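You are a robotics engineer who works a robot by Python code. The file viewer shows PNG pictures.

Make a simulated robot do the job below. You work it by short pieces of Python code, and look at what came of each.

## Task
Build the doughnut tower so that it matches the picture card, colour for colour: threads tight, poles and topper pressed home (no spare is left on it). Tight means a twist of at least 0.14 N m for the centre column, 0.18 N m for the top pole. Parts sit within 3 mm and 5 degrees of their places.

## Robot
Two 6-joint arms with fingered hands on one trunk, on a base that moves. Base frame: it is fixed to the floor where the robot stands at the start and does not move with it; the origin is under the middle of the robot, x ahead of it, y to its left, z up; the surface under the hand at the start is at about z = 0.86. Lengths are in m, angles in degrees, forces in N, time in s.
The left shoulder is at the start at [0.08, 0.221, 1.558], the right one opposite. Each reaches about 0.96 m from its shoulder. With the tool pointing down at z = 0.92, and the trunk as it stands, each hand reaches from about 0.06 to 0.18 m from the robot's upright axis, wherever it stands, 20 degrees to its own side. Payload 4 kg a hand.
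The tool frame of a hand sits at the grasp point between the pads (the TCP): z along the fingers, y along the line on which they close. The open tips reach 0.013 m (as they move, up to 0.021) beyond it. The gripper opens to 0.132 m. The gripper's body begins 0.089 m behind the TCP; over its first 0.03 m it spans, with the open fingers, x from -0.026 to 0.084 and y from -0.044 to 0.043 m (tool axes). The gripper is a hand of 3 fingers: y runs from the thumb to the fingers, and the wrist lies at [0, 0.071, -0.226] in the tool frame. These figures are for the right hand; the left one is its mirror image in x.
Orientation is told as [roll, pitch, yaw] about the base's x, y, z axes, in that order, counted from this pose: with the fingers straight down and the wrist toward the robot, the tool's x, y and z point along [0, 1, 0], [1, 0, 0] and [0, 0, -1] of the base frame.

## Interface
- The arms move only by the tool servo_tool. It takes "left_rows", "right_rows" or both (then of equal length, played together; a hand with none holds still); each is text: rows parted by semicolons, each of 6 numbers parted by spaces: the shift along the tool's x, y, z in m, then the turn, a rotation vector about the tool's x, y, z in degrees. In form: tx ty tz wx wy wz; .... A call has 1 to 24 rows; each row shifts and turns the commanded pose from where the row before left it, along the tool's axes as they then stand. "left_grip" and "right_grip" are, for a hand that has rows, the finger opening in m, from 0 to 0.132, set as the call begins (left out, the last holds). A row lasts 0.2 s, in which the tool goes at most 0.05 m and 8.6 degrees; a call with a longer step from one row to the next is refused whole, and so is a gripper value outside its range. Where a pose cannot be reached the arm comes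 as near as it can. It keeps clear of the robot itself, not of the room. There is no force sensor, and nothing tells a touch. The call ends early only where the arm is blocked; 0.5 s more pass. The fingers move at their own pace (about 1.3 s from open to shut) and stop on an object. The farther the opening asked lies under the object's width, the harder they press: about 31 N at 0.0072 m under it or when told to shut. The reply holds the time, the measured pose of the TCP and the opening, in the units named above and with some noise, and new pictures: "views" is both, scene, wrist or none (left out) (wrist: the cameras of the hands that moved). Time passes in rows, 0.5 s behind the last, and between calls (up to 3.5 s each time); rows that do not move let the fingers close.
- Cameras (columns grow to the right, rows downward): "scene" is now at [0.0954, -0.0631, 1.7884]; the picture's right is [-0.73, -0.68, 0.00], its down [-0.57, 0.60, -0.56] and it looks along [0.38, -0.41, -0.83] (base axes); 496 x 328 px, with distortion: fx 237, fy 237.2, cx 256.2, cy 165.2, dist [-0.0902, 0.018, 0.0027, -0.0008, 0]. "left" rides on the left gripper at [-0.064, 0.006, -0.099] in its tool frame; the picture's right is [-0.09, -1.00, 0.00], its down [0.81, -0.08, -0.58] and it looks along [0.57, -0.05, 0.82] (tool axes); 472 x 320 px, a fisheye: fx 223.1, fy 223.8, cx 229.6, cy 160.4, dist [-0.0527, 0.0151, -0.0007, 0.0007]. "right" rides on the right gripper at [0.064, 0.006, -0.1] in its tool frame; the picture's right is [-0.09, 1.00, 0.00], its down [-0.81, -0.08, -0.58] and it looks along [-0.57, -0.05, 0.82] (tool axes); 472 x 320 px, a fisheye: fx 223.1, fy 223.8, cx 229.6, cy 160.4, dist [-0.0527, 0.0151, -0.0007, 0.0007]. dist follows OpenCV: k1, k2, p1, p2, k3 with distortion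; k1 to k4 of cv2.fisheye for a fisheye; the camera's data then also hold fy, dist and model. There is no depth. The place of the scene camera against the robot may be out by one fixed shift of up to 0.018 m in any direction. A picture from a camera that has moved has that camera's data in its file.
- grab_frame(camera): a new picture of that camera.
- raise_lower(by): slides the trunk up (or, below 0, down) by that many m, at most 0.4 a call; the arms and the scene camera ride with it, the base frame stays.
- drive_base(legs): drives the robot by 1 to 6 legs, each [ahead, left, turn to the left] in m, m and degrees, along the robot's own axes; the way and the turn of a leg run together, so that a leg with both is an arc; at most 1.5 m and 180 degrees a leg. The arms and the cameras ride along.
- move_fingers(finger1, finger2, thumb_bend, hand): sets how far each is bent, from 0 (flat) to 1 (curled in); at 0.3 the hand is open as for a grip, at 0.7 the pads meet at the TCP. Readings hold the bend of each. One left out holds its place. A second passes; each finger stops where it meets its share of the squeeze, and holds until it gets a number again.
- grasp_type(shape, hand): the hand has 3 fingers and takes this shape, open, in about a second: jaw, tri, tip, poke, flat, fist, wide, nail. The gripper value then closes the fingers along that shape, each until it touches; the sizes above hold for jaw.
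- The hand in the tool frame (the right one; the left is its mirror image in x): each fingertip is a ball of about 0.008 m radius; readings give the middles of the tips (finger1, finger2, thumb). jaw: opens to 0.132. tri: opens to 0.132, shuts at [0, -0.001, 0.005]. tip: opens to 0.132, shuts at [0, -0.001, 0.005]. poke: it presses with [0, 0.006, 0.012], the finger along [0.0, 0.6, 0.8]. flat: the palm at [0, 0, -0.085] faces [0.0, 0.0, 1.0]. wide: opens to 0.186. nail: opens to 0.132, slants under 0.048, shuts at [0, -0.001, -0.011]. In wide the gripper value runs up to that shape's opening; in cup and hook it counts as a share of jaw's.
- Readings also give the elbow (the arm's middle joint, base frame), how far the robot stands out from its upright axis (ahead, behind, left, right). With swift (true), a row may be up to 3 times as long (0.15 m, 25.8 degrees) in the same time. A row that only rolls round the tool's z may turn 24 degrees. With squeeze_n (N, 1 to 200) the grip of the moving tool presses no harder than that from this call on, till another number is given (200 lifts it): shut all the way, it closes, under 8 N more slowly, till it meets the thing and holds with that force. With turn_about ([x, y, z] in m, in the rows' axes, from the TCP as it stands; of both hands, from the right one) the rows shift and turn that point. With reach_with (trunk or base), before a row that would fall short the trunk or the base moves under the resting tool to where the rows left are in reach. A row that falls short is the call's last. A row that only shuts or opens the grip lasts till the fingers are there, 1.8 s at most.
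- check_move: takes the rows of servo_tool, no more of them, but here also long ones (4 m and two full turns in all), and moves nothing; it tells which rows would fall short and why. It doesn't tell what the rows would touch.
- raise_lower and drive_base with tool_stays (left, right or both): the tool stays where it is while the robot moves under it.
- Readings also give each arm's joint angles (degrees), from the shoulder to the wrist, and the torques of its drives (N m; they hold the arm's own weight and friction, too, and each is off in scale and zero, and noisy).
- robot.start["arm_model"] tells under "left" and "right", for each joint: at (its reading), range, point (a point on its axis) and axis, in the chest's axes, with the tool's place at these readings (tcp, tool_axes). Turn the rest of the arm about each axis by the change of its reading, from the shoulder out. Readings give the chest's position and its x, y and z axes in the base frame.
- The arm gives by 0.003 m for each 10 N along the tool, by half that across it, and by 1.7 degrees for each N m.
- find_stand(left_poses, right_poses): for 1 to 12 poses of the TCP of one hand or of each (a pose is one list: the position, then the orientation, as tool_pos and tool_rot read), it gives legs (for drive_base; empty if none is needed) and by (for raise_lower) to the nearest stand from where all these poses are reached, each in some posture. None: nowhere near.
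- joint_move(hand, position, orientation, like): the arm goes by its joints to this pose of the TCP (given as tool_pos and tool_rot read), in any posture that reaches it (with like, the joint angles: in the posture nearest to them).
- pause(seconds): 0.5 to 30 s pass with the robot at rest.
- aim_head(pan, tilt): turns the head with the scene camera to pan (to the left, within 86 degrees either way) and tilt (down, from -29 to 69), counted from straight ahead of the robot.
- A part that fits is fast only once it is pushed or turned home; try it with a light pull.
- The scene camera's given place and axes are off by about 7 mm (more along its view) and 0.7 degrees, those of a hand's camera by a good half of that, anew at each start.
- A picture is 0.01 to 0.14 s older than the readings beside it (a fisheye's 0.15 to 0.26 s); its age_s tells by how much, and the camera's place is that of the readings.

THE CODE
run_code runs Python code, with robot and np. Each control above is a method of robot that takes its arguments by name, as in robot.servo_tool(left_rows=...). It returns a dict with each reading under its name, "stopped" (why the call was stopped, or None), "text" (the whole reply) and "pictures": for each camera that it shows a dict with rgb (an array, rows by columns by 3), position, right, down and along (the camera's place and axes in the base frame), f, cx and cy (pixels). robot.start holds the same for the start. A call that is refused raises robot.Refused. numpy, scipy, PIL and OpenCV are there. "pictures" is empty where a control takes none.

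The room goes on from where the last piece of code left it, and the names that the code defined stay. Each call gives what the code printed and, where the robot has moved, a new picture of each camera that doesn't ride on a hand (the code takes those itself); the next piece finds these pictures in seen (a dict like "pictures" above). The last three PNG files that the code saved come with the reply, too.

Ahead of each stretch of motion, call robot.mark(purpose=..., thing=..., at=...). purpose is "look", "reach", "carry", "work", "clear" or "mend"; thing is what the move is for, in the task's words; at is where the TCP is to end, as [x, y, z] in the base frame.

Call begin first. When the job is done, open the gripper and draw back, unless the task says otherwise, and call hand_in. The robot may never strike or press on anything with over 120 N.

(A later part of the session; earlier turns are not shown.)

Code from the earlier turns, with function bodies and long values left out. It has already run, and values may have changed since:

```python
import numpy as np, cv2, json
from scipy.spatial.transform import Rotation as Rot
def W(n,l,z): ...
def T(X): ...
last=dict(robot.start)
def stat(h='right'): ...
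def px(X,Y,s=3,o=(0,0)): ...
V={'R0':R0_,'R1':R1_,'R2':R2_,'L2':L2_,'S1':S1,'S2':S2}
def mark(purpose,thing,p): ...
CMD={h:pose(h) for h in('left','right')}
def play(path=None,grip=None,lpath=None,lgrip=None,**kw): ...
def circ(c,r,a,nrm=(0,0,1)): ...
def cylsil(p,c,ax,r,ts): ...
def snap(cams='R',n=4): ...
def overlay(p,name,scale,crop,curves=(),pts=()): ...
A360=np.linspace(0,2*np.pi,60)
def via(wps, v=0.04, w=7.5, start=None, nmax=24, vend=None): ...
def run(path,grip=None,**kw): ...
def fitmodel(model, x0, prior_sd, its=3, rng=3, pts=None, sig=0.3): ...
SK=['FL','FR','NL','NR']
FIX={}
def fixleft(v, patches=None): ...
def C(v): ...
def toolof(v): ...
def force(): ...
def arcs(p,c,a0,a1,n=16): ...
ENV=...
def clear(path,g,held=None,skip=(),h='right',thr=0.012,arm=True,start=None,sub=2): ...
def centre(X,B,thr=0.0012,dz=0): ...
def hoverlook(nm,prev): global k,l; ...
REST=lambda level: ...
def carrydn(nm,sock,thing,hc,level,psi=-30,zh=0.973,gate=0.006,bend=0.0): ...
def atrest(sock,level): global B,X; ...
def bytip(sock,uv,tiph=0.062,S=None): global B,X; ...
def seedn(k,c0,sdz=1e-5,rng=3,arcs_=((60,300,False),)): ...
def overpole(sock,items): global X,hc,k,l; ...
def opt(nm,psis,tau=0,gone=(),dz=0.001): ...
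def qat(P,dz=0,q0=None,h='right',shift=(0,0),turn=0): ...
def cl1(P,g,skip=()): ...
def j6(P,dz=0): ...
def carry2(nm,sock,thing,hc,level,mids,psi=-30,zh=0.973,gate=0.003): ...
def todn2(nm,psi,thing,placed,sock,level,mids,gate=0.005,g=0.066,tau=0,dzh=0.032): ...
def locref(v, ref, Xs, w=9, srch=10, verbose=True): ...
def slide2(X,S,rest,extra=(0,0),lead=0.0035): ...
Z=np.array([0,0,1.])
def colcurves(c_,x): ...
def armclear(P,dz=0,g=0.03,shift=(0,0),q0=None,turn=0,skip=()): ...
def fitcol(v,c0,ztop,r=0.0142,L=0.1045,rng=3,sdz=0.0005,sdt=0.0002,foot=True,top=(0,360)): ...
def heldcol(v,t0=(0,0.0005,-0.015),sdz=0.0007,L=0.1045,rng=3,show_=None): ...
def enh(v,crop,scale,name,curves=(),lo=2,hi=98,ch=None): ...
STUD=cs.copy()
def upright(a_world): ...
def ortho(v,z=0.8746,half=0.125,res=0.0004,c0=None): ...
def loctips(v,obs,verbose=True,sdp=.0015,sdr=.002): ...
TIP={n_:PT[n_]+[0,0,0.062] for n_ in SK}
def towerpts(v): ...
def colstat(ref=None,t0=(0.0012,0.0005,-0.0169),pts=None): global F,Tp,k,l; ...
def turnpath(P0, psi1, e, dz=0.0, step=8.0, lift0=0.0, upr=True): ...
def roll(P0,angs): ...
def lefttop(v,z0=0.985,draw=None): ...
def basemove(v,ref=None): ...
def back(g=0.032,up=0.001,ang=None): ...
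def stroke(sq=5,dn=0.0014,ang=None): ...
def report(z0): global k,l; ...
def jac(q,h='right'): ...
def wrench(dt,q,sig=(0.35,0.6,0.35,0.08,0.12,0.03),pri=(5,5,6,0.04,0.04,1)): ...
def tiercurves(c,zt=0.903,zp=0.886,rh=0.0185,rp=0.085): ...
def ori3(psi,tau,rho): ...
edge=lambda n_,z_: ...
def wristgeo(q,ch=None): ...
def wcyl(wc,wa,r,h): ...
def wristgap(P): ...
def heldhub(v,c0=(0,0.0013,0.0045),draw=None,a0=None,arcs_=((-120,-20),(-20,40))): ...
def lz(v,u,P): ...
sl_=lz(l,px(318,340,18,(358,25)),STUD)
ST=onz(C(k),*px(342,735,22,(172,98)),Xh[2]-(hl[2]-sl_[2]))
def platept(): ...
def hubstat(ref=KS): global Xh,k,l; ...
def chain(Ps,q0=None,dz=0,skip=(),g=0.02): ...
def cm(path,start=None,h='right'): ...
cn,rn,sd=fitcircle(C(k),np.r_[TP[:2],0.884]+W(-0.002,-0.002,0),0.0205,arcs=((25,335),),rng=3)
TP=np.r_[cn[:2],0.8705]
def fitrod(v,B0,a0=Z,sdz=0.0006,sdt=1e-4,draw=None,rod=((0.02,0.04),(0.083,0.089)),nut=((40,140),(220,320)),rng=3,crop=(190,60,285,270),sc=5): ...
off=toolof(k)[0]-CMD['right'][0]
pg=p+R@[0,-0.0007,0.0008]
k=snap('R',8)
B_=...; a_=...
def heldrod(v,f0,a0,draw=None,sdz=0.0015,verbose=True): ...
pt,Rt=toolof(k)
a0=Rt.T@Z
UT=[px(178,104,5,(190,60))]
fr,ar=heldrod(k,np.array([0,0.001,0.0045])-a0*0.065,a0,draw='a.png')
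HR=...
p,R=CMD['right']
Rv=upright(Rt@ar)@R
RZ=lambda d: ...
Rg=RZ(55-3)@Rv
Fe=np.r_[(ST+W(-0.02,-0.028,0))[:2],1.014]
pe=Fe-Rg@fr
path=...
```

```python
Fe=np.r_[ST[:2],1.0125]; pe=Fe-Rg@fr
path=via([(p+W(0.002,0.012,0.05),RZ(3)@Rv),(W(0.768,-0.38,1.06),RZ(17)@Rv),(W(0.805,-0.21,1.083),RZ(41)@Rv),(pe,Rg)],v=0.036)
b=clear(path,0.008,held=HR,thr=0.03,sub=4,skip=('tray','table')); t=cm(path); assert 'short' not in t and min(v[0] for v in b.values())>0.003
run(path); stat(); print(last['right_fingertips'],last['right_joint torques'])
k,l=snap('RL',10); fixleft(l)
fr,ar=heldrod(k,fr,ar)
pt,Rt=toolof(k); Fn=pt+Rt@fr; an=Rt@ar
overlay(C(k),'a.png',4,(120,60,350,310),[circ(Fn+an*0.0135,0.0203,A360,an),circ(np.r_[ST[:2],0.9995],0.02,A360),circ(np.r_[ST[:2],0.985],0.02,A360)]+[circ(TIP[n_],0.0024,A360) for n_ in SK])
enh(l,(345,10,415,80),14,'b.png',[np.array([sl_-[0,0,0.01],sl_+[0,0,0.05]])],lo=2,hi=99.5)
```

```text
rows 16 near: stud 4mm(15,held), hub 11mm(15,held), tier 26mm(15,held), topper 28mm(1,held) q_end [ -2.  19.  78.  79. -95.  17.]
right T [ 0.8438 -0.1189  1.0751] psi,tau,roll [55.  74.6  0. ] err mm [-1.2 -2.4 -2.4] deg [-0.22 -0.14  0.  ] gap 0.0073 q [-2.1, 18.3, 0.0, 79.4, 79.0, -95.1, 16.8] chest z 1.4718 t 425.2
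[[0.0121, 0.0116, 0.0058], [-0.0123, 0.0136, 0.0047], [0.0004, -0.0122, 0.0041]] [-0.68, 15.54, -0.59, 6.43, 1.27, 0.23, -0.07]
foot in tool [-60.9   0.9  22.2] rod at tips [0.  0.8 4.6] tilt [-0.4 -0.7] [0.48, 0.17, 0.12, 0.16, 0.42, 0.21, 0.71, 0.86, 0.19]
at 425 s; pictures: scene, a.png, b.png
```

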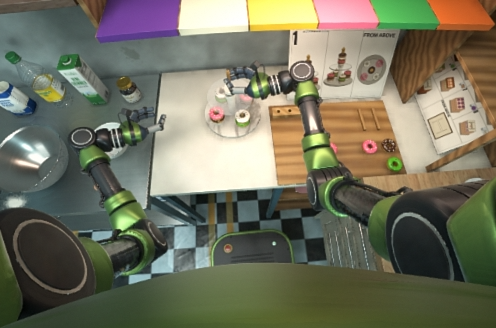

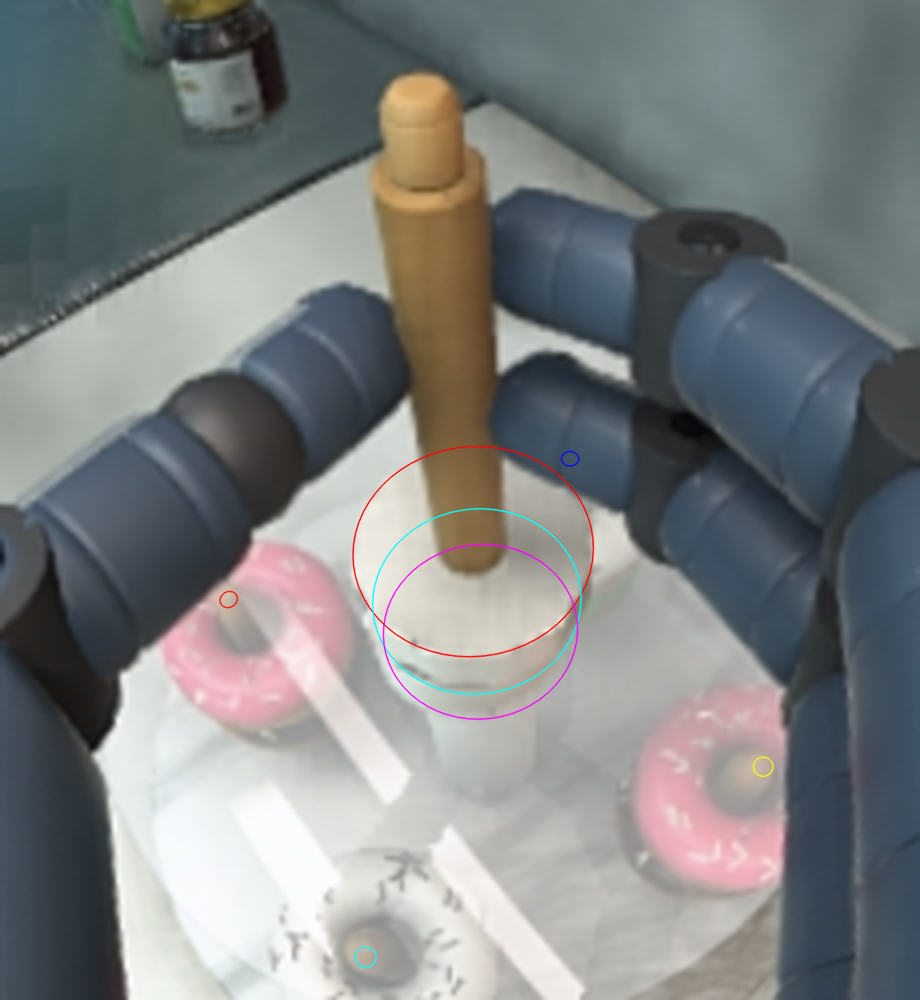

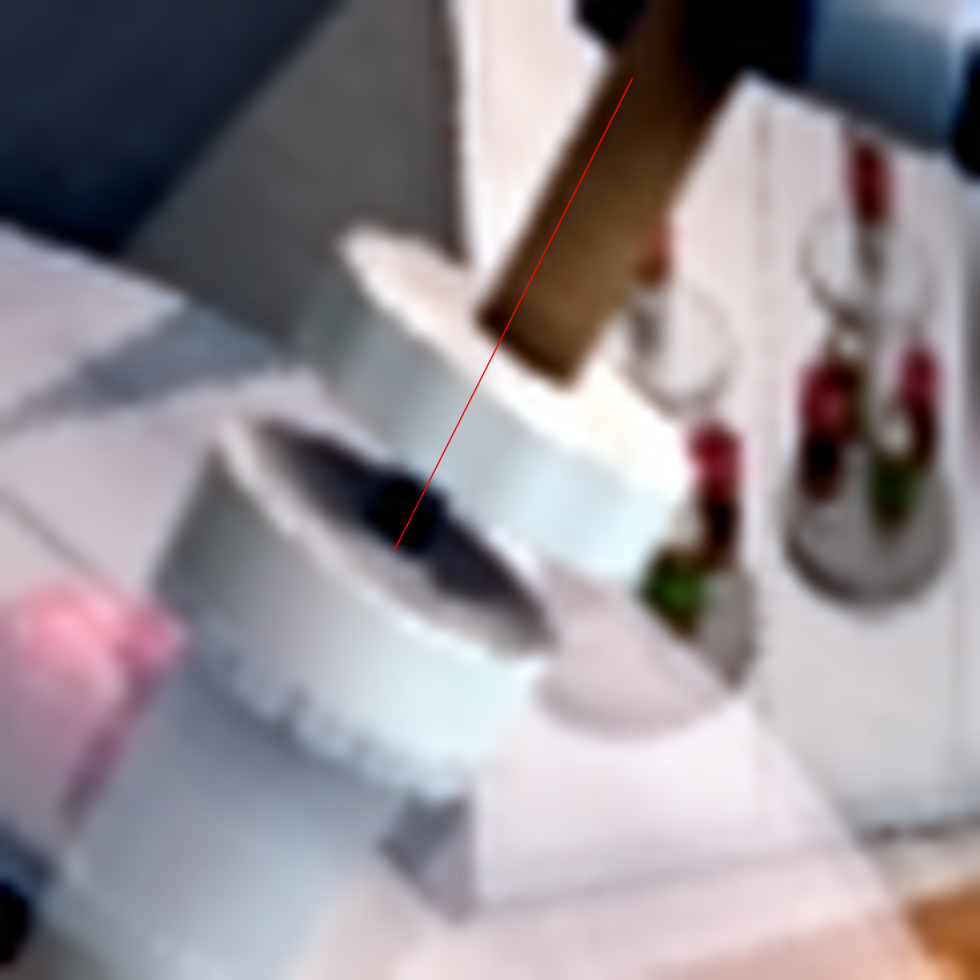

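```python
def across(v,P):
    e=np.cross(Z,(P-C(v)['position'])*[1,1,0]); return e/np.linalg.norm(e)
def leftrod(l,Fn,an,hs=(0.017,0.045),draw=None):
    c_=C(l); e=across(l,ST)
    m1=lambda x:[(c_,Y) for Y in cylsil(c_,Fn+e*x[0],an+e*x[1],0.006,np.linspace(*hs,10))]
    x,res,E=fitmodel(m1,[0,0],[.005,.012],rng=3,its=6); return (Fn-ST)@e+x[0],x[1],[Y for _,Y in m1(x)],res
def lefthub(l):
    c_=C(l); e=across(l,ST); H0=np.r_[ST[:2],0.9995]
    def m2(x):
        H=H0+e*x[0]+Z*x[1]; return [(c_,Y) for Y in cylsil(c_,H,Z,0.02,np.linspace(-0.012,-0.002,6))]+[(c_,circ(H,0.0198,arcs(c_,H,a0,a1,12))) for a0,a1 in((-100,100),(100,260))]
    x,res,E=fitmodel(m2,[0.001,0],[.005,.003],rng=2.5,its=6); return x[0],0.9995+x[1],[Y for _,Y in m2(x)],res
LH=lefthub('L190') if 'L190' in FIX else None
print([v for v in FIX if int(v[1:])>185] ,LH and (LH[0],LH[1],LH[3]))
lr=leftrod(l,Fn,an); print('rod',lr[0],np.degrees(lr[1]),lr[3])
enh(l,(345,10,415,80),12,'b.png',lr[2]+(LH[2] if LH else []),lo=2,hi=99.5)
c_=C(k); er=across(k,ST)
enh(k,(200,195,275,275),12,'a.png',cylsil(c_,np.r_[ST[:2],0],Z,0.014,np.linspace(0.876,0.95,8))+[circ(np.r_[ST[:2],0.9995],0.02,A360),circ(np.r_[ST[:2],0.8746],0.014,A360)],lo=2,hi=95)
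```

```text
['L186', 'L187', 'L188', 'L189', 'L190', 'L194'] (np.float64(-0.0012027246255643335), np.float64(0.9979887148546922), [0.76, 0.77, 0.25, 0.45])
rod -0.004738913415746456 -0.4616044049758745 [0.85, 0.12]
at 425 s; pictures: b.png, a.png
```

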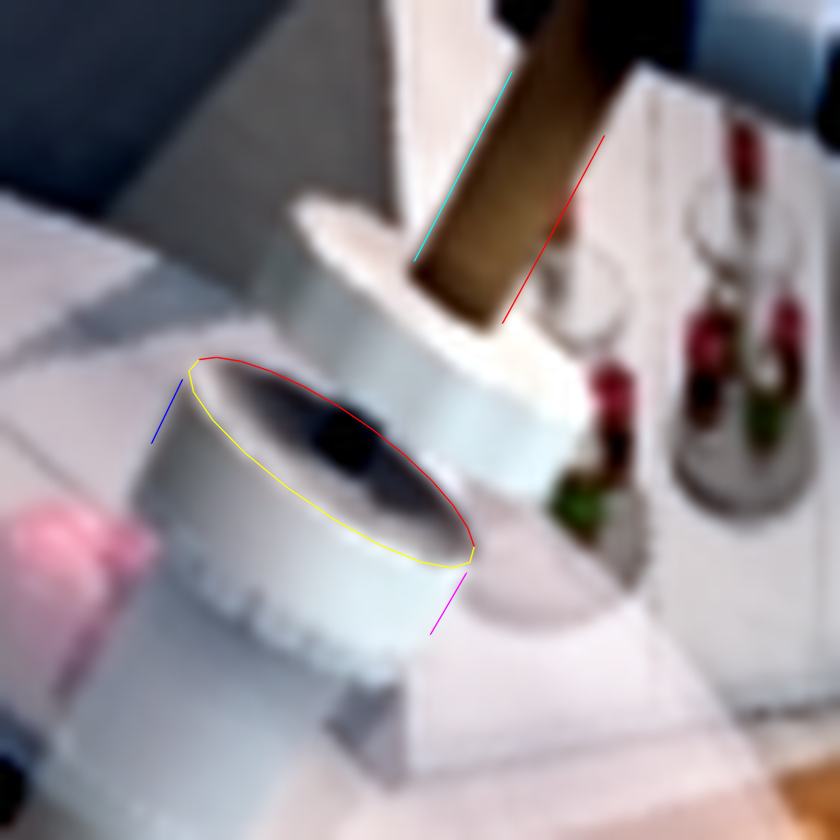

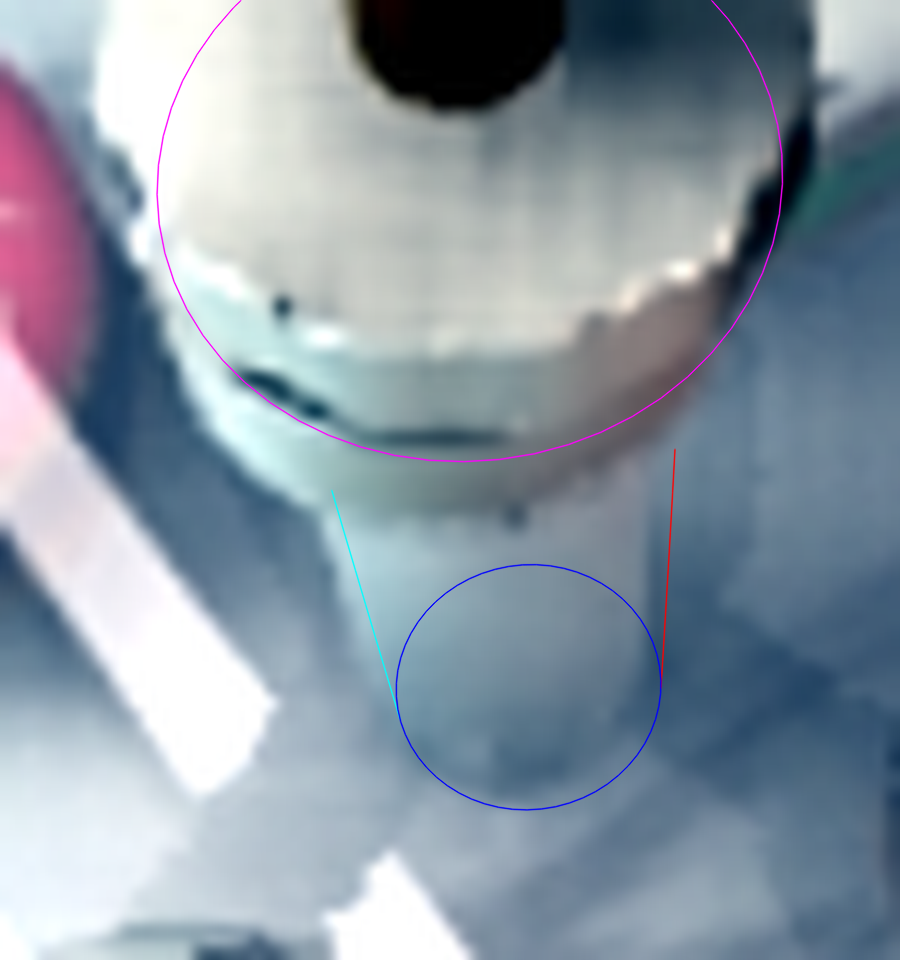

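```python
def rightcol(k,x0=0.0014):
    c_=C(k); er=across(k,ST)
    m=lambda x:[(c_,Y) for Y in cylsil(c_,np.r_[ST[:2],0]+er*x[0],Z,0.014,np.linspace(0.885,0.93,10))]
    x,res,E=fitmodel(m,[x0],[.004],rng=2.5,its=5); return x[0],res
def nutoff(k,l,x0=0.0014):
    global fr,ar,Fn,an
    fr,ar=heldrod(k,fr,ar); pt,Rt=toolof(k); Fn=pt+Rt@fr; an=Rt@ar
    rc=rightcol(k,x0); er=across(k,ST); el=across(l,ST); lr=leftrod(l,Fn,an)
    o=np.array([(Fn-ST)@er-rc[0],lr[0]+0.0013]); d=np.linalg.solve(np.array([er[:2],el[:2]]),o); d=np.r_[d,0]
    print('across right %.1f left %.1f'%tuple(o*1000),rc,'nut - stud',(T(d)*1000).round(1),'foot z %.4f'%Fn[2]); return d
d=nutoff(k,l); KN=k
p,R=CMD['right']; Q=upright(an); pg=p-d*0.9-(Q@R@fr-R@fr); Rg=Q@R
play([(p+(pg-p)*0.6,Rg),(pg,Rg)]); stat(); print(last['right_joint torques'])
k,l=snap('RL',10); fixleft(l); d=nutoff(k,l)
enh(l,(345,10,415,80),12,'b.png',[np.array([np.r_[ST[:2],z]-across(l,ST)*0.0013 for z in(0.98,1.06)])],lo=2,hi=99.5)
enh(k,(200,175,275,275),9,'a.png',lo=2,hi=95)
```

```text
foot in tool [-60.9   0.9  22.2] rod at tips [0.  0.8 4.5] tilt [-0.5 -0.7] [0.48, 0.17, 0.13, 0.16, 0.41, 0.2, 0.71, 0.86, 0.18]
across right -2.3 left -3.4 (np.float64(0.0019342585515898412), [0.05, 0.37]) nut - stud [-1.1 -6.2  0. ] foot z 1.0090
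right T [ 0.8467 -0.1121  1.0747] psi,tau,roll [55.  73.9 -0.4] err mm [ 0.2 -1.9 -2.8] deg [0.13 0.12 0.  ] gap 0.0073 q [-2.9, 18.9, 0.0, 79.1, 78.4, -94.5, 17.8] chest z 1.4718 t 426.0
[-0.62, 15.07, -0.77, 6.86, 1.3, 0.23, -0.02]
foot in tool [-61.    0.8  22.3] rod at tips [0.  0.8 4.7] tilt [ 0.3 -0.1] [0.44, 0.18, 0.13, 0.16, 0.39, 0.23, 0.74, 0.86, 0.19]
across right 0.2 left 2.4 (np.float64(0.0006081792684630759), [0.35, 0.22]) nut - stud [1.5 2.8 0. ] foot z 1.0104
at 426 s; pictures: scene, b.png, a.png
```

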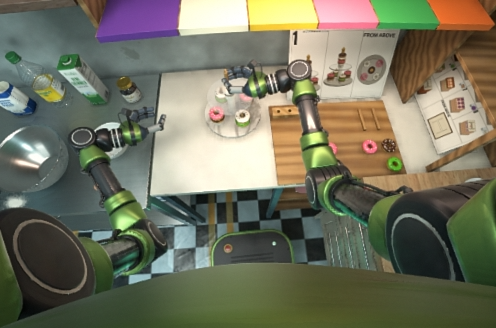

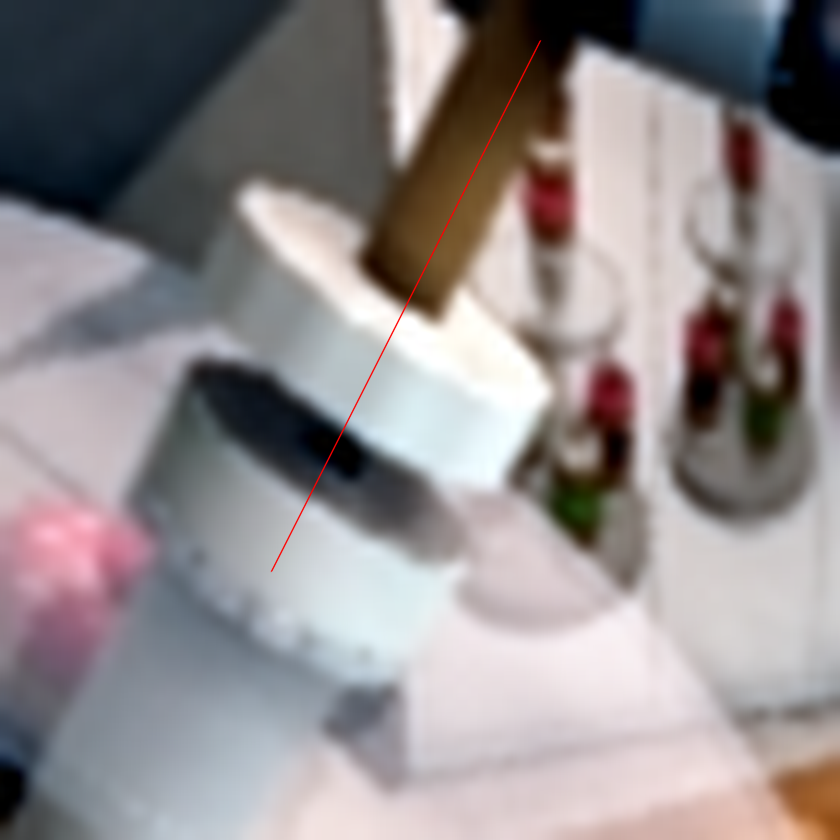

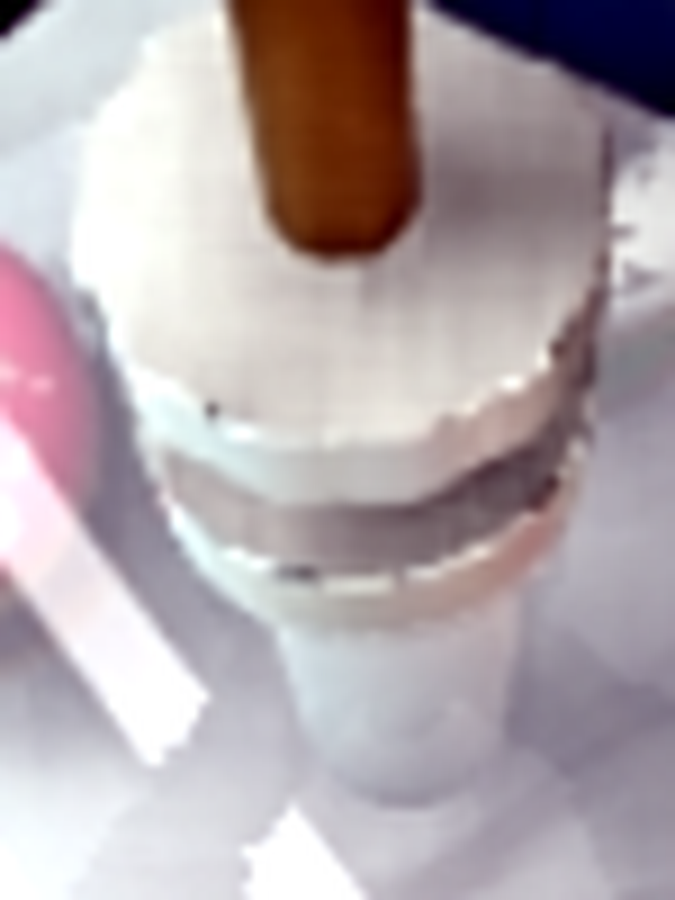

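```python
def leftnut(l,z0,x0=0.0,draw=None):
    c_=C(l); e=across(l,ST); H0=np.r_[ST[:2],z0+0.0135]-e*0.0013
    def m2(x):
        H=H0+e*x[0]+Z*x[1]; return [(c_,Y) for Y in cylsil(c_,H,Z,0.0203,np.linspace(-0.011,-0.002,6))]+[(c_,circ(H,0.0203,arcs(c_,H,a0,a1,10))) for a0,a1 in((-100,-20),(20,100),(100,145),(215,260))]+[(c_,circ(H,0.006,arcs(c_,H,-70,70,8)))]+[(c_,Y) for Y in cylsil(c_,H,Z,0.006,np.linspace(0.002,0.012,5))]
    x,res,E=fitmodel(m2,[x0,0],[.004,.003],rng=2.5,its=6)
    if draw: enh(l,(345,10,415,80),12,draw,[Y for _,Y in m2(x)]+[np.array([np.r_[ST[:2],z]-e*0.0013 for z in(0.98,1.06)])],lo=2,hi=99.5)
    return round(x[0]*1000,2),round(z0+x[1],5),res
print(leftnut('L194',1.009,-0.004)); print(leftnut(l,1.010,0.001))
TQ0=np.array(last['right_joint torques'])
p,R=CMD['right']; d=W(-0.0007,-0.0011,0)
play([(p+d+[0,0,-z],R) for z in(0.001,0.003,0.005)]); stat(); print(last['right_joint torques'],np.round(force(),1),last['right_fingertips'])
k,l=snap('RL',10); fixleft(l); d=nutoff(k,l); print(leftnut(l,1.006,0.0,'b.png'))
enh(k,(200,175,275,275),9,'a.png',lo=2,hi=95)
```

```text
(np.float64(-3.8), np.float64(1.01072), [0.86, 1.15, 0.1, 0.44, 0.22, 0.2, 0.29, 0.98, 0.18])
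(np.float64(1.96), np.float64(1.00854), [0.25, 0.87, 0.16, 0.71, 0.16, 0.2, 0.26, 0.17, 0.11])
right T [ 0.8459 -0.1117  1.0719] psi,tau,roll [55.  74.  -0.2] err mm [ 0.1 -0.4 -0.6] deg [ 0.1 -0.1  0. ] gap 0.0074 q [-2.9, 18.8, 0.0, 78.5, 78.4, -94.4, 17.1] chest z 1.472 t 427.0
[-0.71, 13.07, -0.63, 5.07, 0.25, 0.01, 0.39] [3.2 3.8] [[0.0121, 0.0116, 0.0058], [-0.0123, 0.0136, 0.0047], [0.0004, -0.0122, 0.0041]]
foot in tool [-61.3   0.3  22.1] rod at tips [0.  0.7 4.9] tilt [ 0.5 -0.1] [0.38, 0.22, 0.18, 0.19, 0.23, 0.38, 0.9, 0.65, 0.13]
across right 1.3 left 2.9 (np.float64(0.0013355927941655756), [0.18, 0.13]) nut - stud [1.3 4.4 0. ] foot z 1.0061
(np.float64(2.51), np.float64(1.00619), [0.28, 0.99, 0.42, 0.56, 0.42, 0.12, 0.17, 0.2, 0.09])
at 427 s; pictures: scene, b.png, a.png
```

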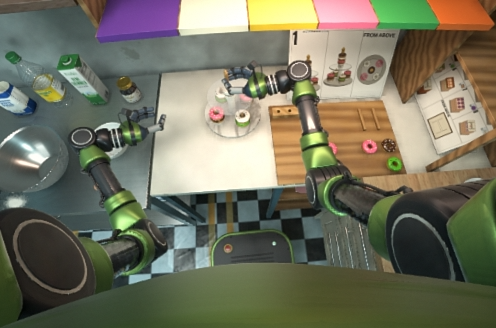

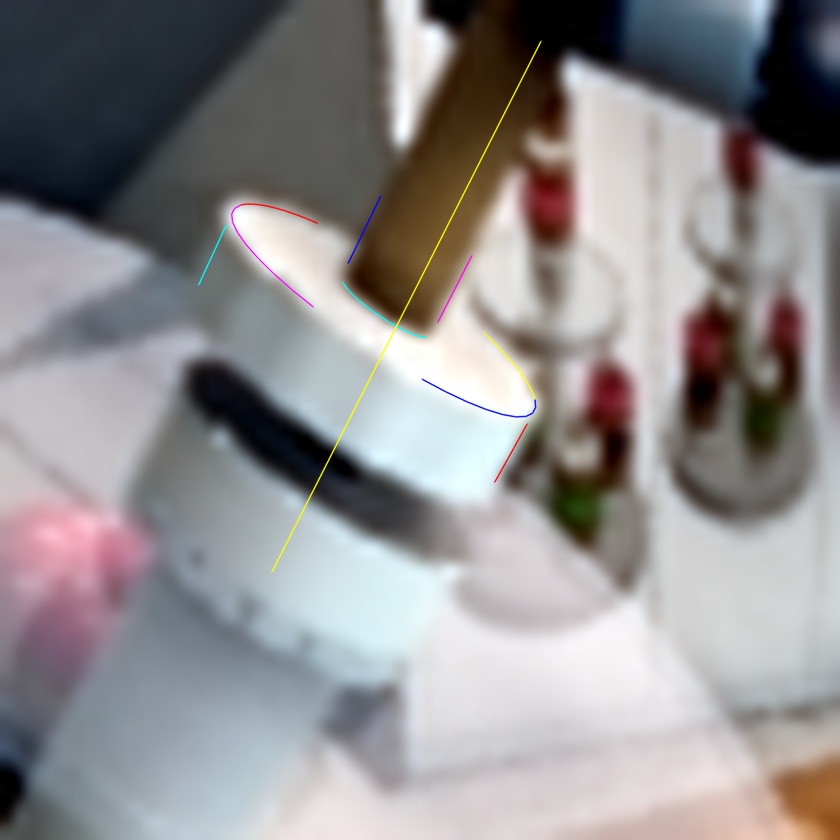

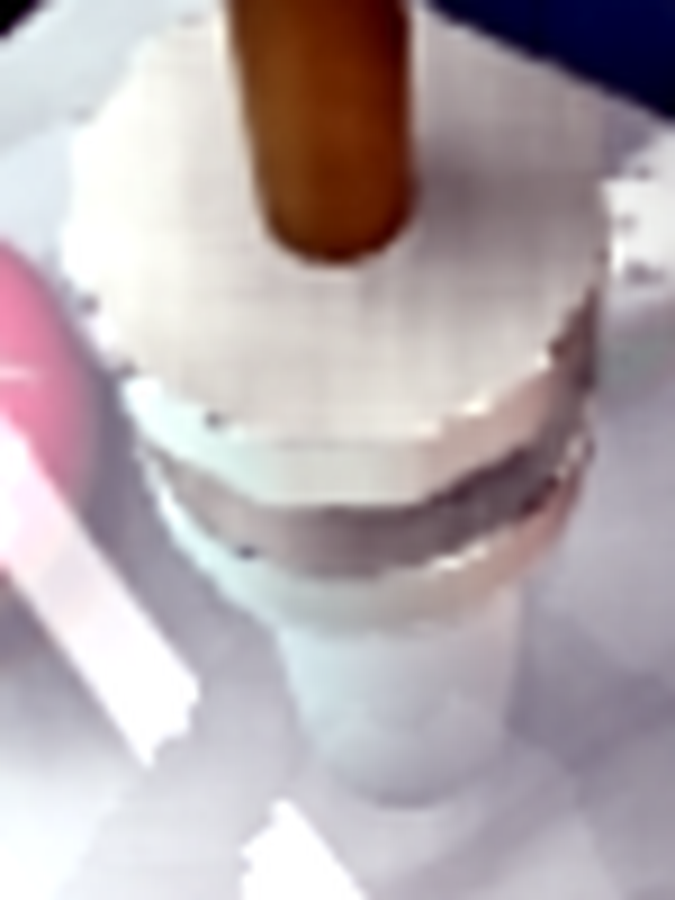

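```python
p,R=CMD['right']; d=W(-0.0012,-0.0034,0)
play([(p+d*0.3+[0,0,0.003],R),(p+d+[0,0,0.0035],R),(p+d+[0,0,0.003],R)]); stat(); print(last['right_joint torques'],np.round(force(),1),last['right_fingertips'])
k,l=snap('RL',10); fixleft(l); d=nutoff(k,l); print(leftnut(l,1.0075,0.0,'b.png'))
enh(k,(200,175,275,275),9,'a.png',lo=2,hi=95)
```

```text
right T [ 0.844  -0.1154  1.0734] psi,tau,roll [55.  73.8 -0.3] err mm [-0.7 -0.7 -2.1] deg [-0.01  0.1   0.  ] gap 0.0074 q [-2.5, 18.5, 0.0, 79.2, 78.4, -94.8, 17.5] chest z 1.4719 t 428.0
[-0.01, 15.24, -0.41, 6.37, 1.29, 0.05, -0.04] [-0.3  1. ] [[0.0121, 0.0116, 0.0058], [-0.0123, 0.0136, 0.0047], [0.0004, -0.0122, 0.0041]]
foot in tool [-60.8   0.9  22.5] rod at tips [0.  0.8 4.6] tilt [ 0.1 -0.4] [0.54, 0.21, 0.17, 0.16, 0.61, 0.32, 0.73, 0.94, 0.25]
across right -0.0 left 1.1 (np.float64(0.000988065070152392), [0.06, 0.17]) nut - stud [0.7 1.1 0. ] foot z 1.0074
(np.float64(0.68), np.float64(1.00721), [0.17, 1.35, 0.3, 0.85, 0.17, 0.17, 0.3, 0.26, 0.3])
at 428 s; pictures: scene, b.png, a.png
```

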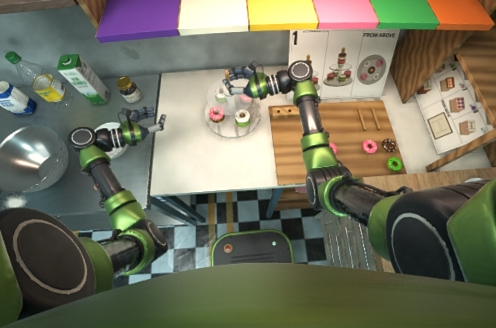

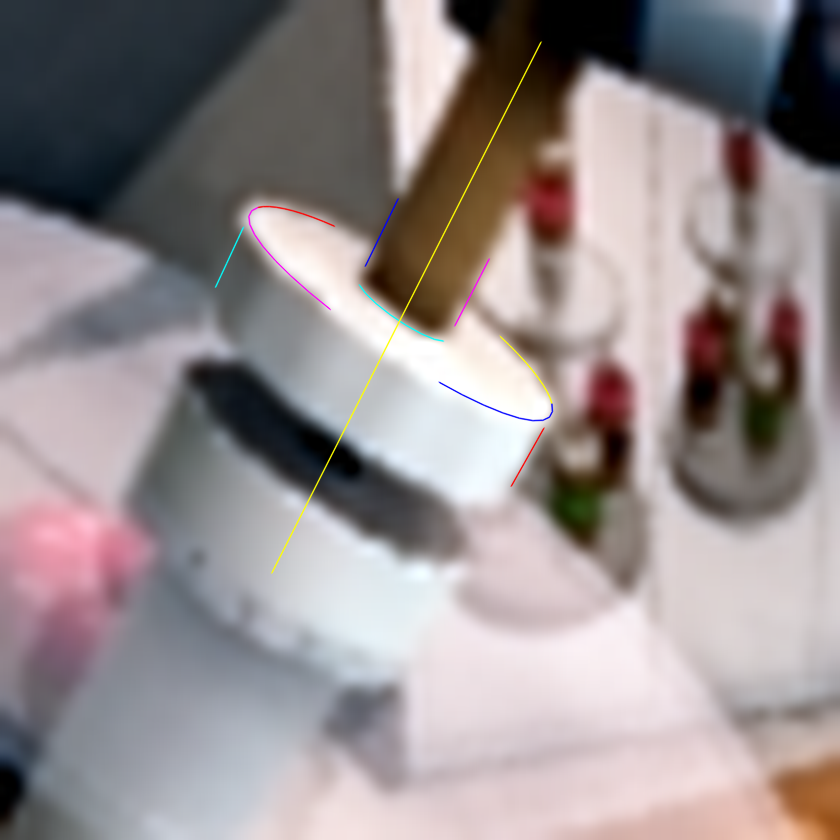

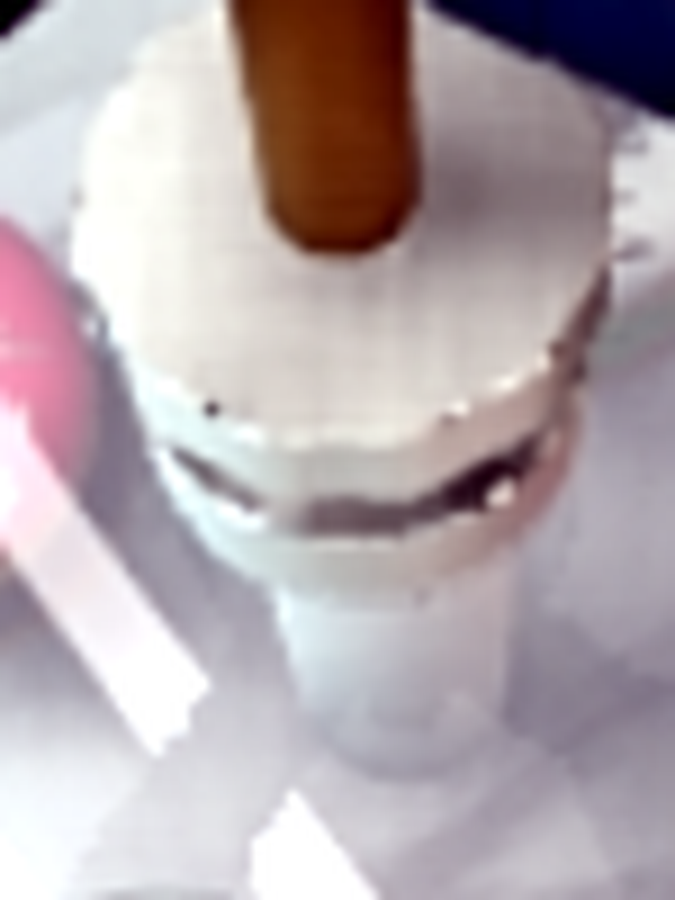

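```python
TQ0=np.array(last['right_joint torques'])
p,R=CMD['right']; d=W(-0.0003,-0.0003,0)
play([(p+d+[0,0,-z],R) for z in(0.0015,0.0035,0.0055,0.0068)]); stat(); print(last['right_joint torques'],np.round(force(),1),last['right_fingertips'])
k,l=snap('RL',10); fixleft(l); d=nutoff(k,l); print(leftnut(l,1.003,0.0,'b.png'))
enh(k,(200,175,275,275),9,'a.png',lo=2,hi=95)
```

```text
right T [ 0.8459 -0.1167  1.0684] psi,tau,roll [55.  73.9 -0.3] err mm [ 1.5 -1.7 -0.3] deg [0.07 0.04 0.  ] gap 0.0068 q [-2.4, 18.6, 0.0, 78.3, 78.4, -94.8, 16.6] chest z 1.4719 t 428.9
[0.08, 11.88, -0.6, 5.26, 0.19, -0.06, 0.35] [5.5 2.3] [[0.0121, 0.0116, 0.0058], [-0.0122, 0.0117, 0.0051], [0.0004, -0.0122, 0.0041]]
foot in tool [-58.5   0.2  23.6] rod at tips [0.  0.9 3.6] tilt [-0.9 -2.8] [0.66, 0.27, 0.36, 0.22, 0.37, 0.6, 0.76, 0.69, 0.31]
across right 0.7 left 1.4 (np.float64(4.8207638023581106e-05), [0.27, 0.19]) nut - stud [0.6 2.2 0. ] foot z 1.0042
(np.float64(0.56), np.float64(1.00674), [0.2, 1.38, 0.17, 0.81, 0.25, 0.14, 0.24, 0.19, 0.42])
at 429 s; pictures: scene, b.png, a.png
```

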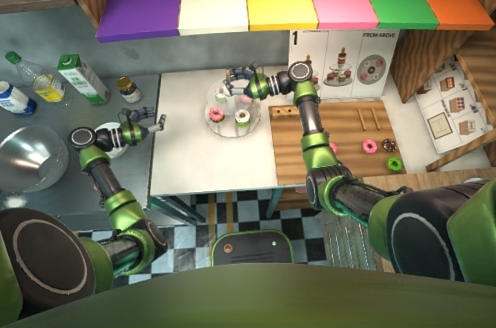

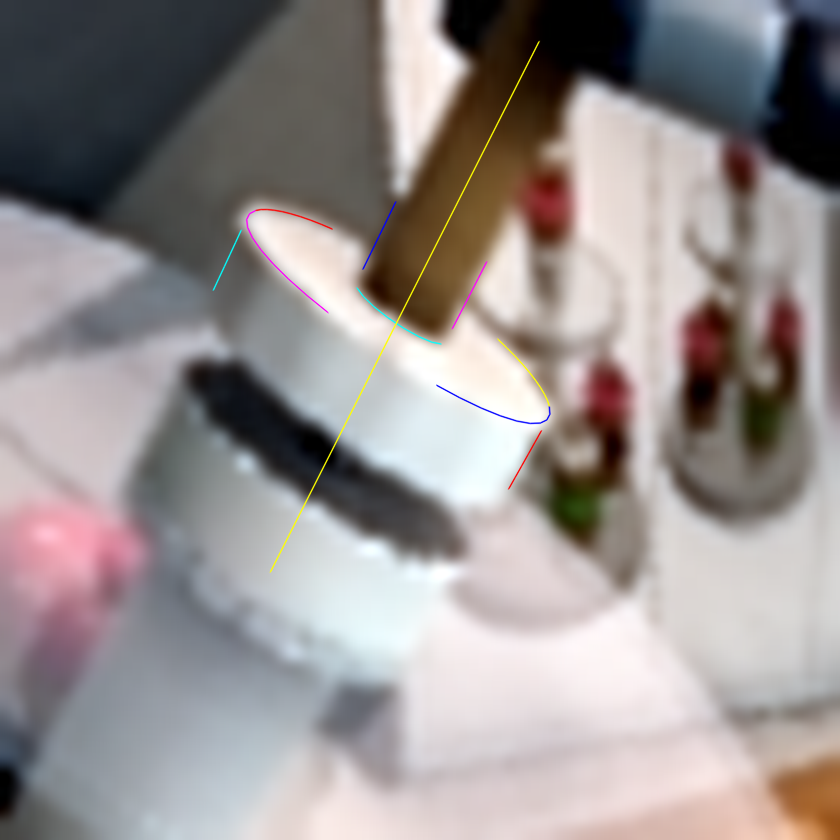

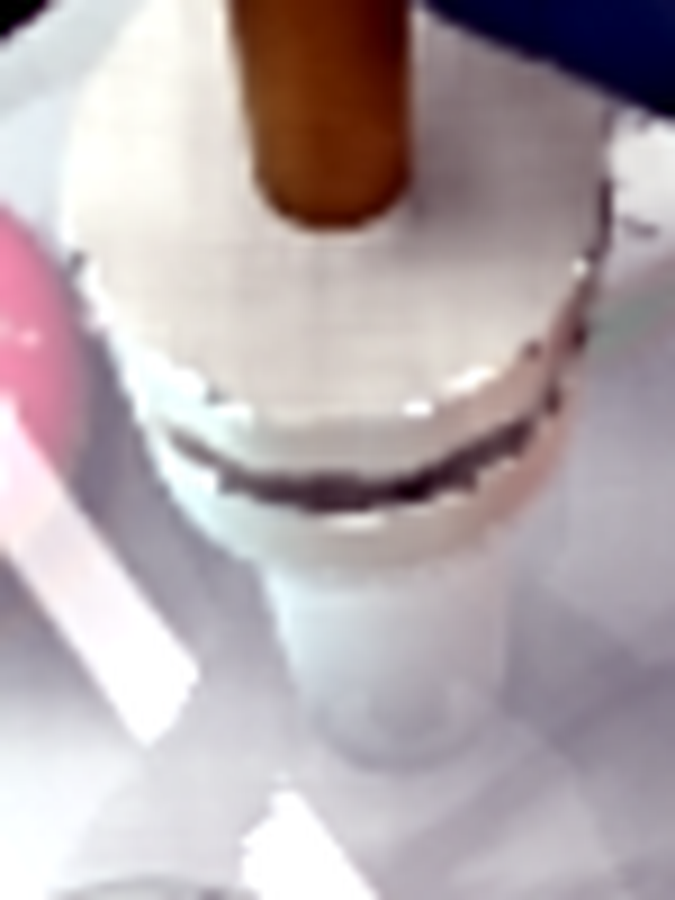

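```python
e=across(l,ST); line=[np.array([np.r_[ST[:2],z]-e*0.0013 for z in(0.985,1.012)])]
hubc=lambda v:cylsil(C(v),np.r_[ST[:2],0.998]-e*0.0013,Z,0.02,np.linspace(-0.014,0,6))+cylsil(C(v),np.r_[ST[:2],0.998]-e*0.0013,Z,0.003,np.linspace(0,0.009,4))
enh('L190',(352,30,392,70),22,'a.png',line+hubc('L190'),lo=2,hi=99.5)
enh('L194',(352,30,392,70),22,'b.png',line+hubc('L194'),lo=2,hi=99.5)
l=snap('L',24); fixleft(l)
enh(l,(352,25,398,70),20,'c.png',line+hubc(l)+cylsil(C(l),np.r_[ST[:2],1.0067]-e*0.0013,Z,0.0203,np.linspace(0,0.0135,6)),lo=2,hi=99.5)
print(basemove('L190'),basemove(l))
```

```text
(array([0.59, 0.29, 0.29]), np.float64(0.12)) (array([0.4 , 0.71, 0.03]), np.float64(0.15))
at 429 s; pictures: a.png, b.png, c.png
```

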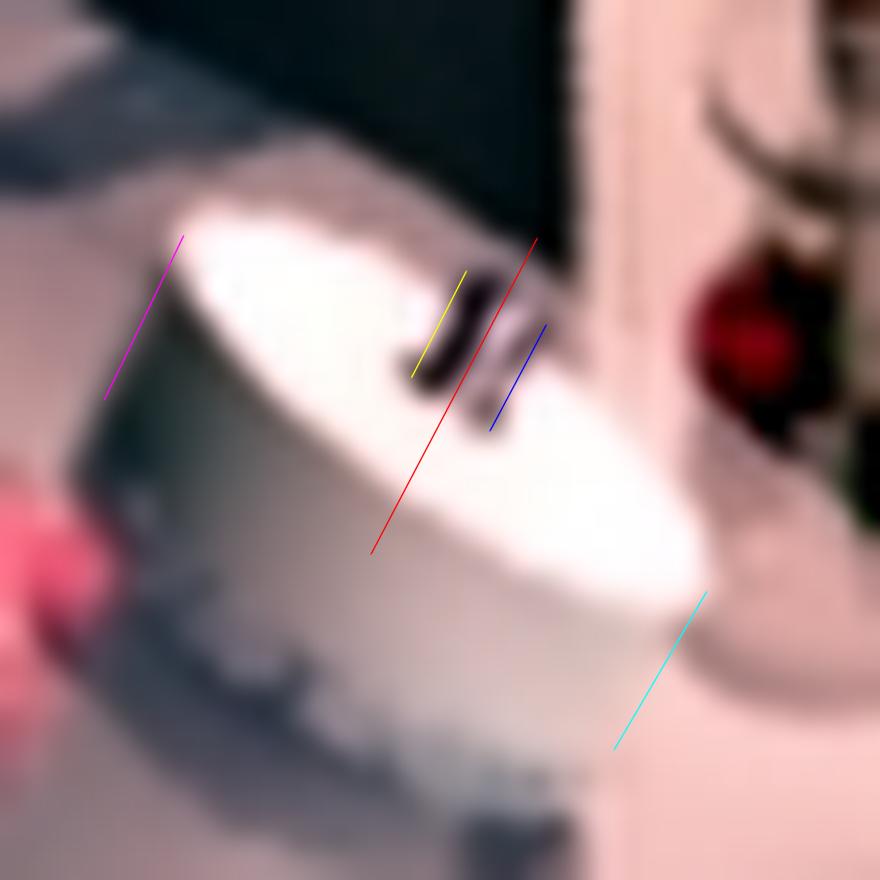

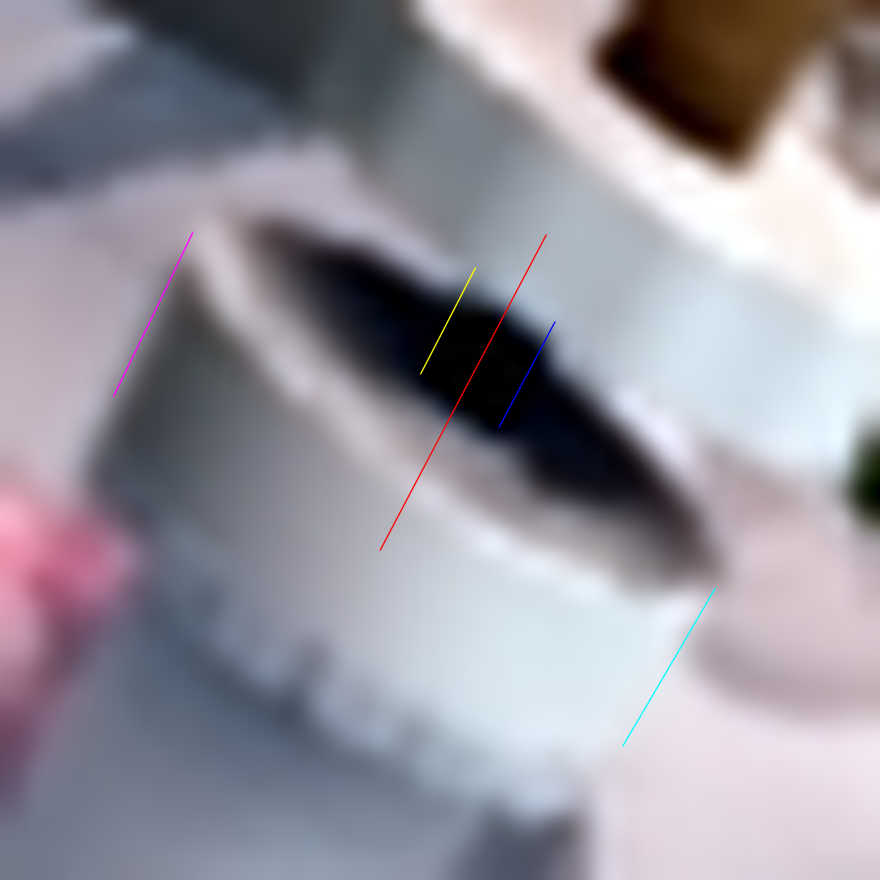

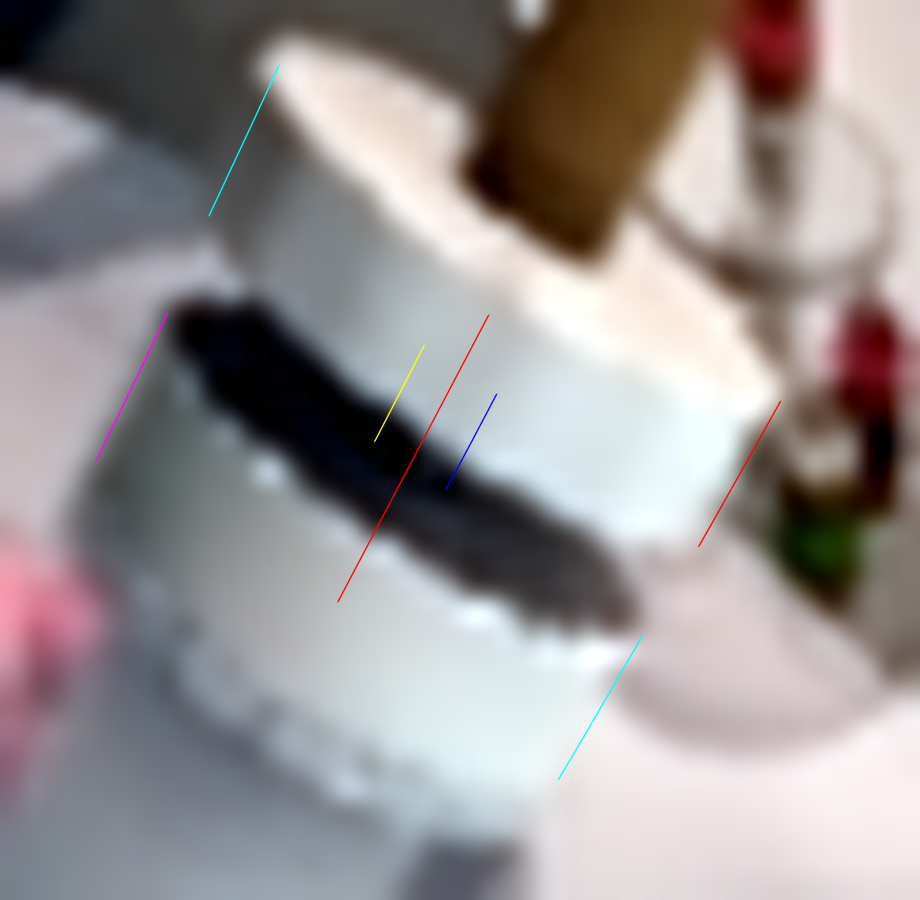

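```python
def track(v,ref,u,w=8,s=10):
    A_=cv2.resize(np.asarray(V[ref]['rgb'],np.float32),None,fx=4,fy=4,interpolation=cv2.INTER_CUBIC); B_=cv2.resize(np.asarray(V[v]['rgb'],np.float32),None,fx=4,fy=4,interpolation=cv2.INTER_CUBIC)
    x,y=int(round(u[0]*4+1.5)),int(round(u[1]*4+1.5)); w*=4; s*=4
    sc=cv2.matchTemplate(B_[y-w-s:y+w+s,x-w-s:x+w+s],A_[y-w:y+w,x-w:x+w],cv2.TM_CCOEFF_NORMED); j,i=np.unravel_index(sc.argmax(),sc.shape)
    return np.array(u)+(np.array([i,j])-s)/4,sc.max()
UT0=np.array(UT[0])
def uptenon(v):
    u,sc=track(v,KN,UT0+[0,8],w=13); UT[0]=u-[0,8]; return (u-[0,8]-UT0),round(float(sc),2)
print(uptenon(k)); fr,ar=heldrod(k,fr,ar,draw='a.png',sdz=0.004); fr,ar=heldrod(k,fr,ar,draw='a.png',sdz=0.004)
pt,Rt=toolof(k); an=Rt@ar; Fn=pt+Rt@fr; print(T(Fn),np.degrees(leftrod(l,Fn,an,hs=(0.017,0.045))[1]))
```

```text
(array([ 0.25, -5.5 ]), 0.96)
foot in tool [-57.1   0.4  22. ] rod at tips [0.  0.9 3.6] tilt [-0.5 -1.9] [0.74, 0.23, 0.16, 0.22, 0.43, 0.26, 0.73, 0.63, 0.26]
foot in tool [-57.1   0.4  22. ] rod at tips [0.  0.9 3.6] tilt [-0.4 -1.9] [0.74, 0.23, 0.15, 0.22, 0.41, 0.26, 0.73, 0.63, 0.26]
[ 0.8485 -0.1107  1.006 ] -0.8974860074139488
at 429 s; pictures: a.png
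```

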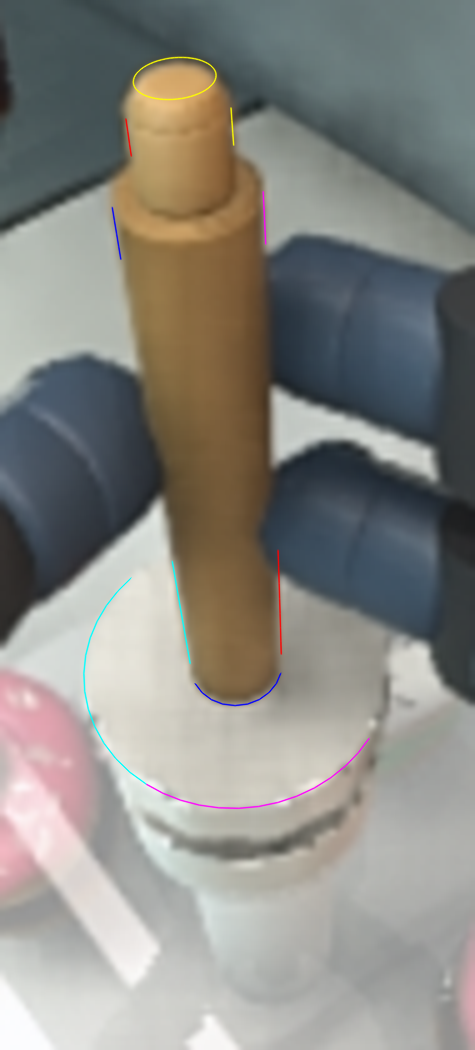

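```python
p,R=CMD['right']; Q=Rot.from_rotvec(np.cross(an,Z)*0.7).as_matrix(); Rg=Q@R
pg=p+W(-0.0004,-0.0008,0.003)-(Rg@fr-R@fr)
play([(p+[0,0,0.0025],R),(pg+[0,0,0.0005],Rg),(pg,Rg)]); stat(); print(last['right_joint torques'],np.round(force(),1),last['right_fingertips'])
def nutlook(z0,x0=0.0):
    global k,l
    k,l=snap('RL',16); fixleft(l); print(uptenon(k)); d=nutoff(k,l,0.0008); print(leftnut(l,z0,x0,'b.png')[:2])
    enh(k,(200,175,275,275),9,'a.png',lo=2,hi=95)
nutlook(1.0075)
```

```text
right T [ 0.8447 -0.1145  1.0691] psi,tau,roll [55.  72.5  0.4] err mm [ 0.4 -0.1 -2.7] deg [-0.15 -0.04  0.  ] gap 0.0069 q [-2.8, 18.6, 0.0, 79.5, 76.9, -94.9, 18.2] chest z 1.4724 t 429.7
[-0.76, 14.42, -0.77, 6.52, 1.12, 0.04, 0.0] [ 1.3 -0.3] [[0.0121, 0.0116, 0.0058], [-0.0122, 0.0117, 0.0051], [0.0004, -0.0122, 0.0041]]
(array([ 1.25, -6.5 ]), 0.97)
foot in tool [-56.1  -0.3  21.5] rod at tips [0.  1.  2.8] tilt [ 0.3 -1.2] [0.78, 0.3, 0.15, 0.22, 0.68, 0.41, 1.13, 0.94, 0.18]
across right 0.5 left 0.5 (np.float64(0.0006585193301596041), [0.37, 0.39]) nut - stud [0.1 1.  0. ] foot z 1.0077
(np.float64(0.35), np.float64(1.00692))
at 430 s; pictures: scene, b.png, a.png
```

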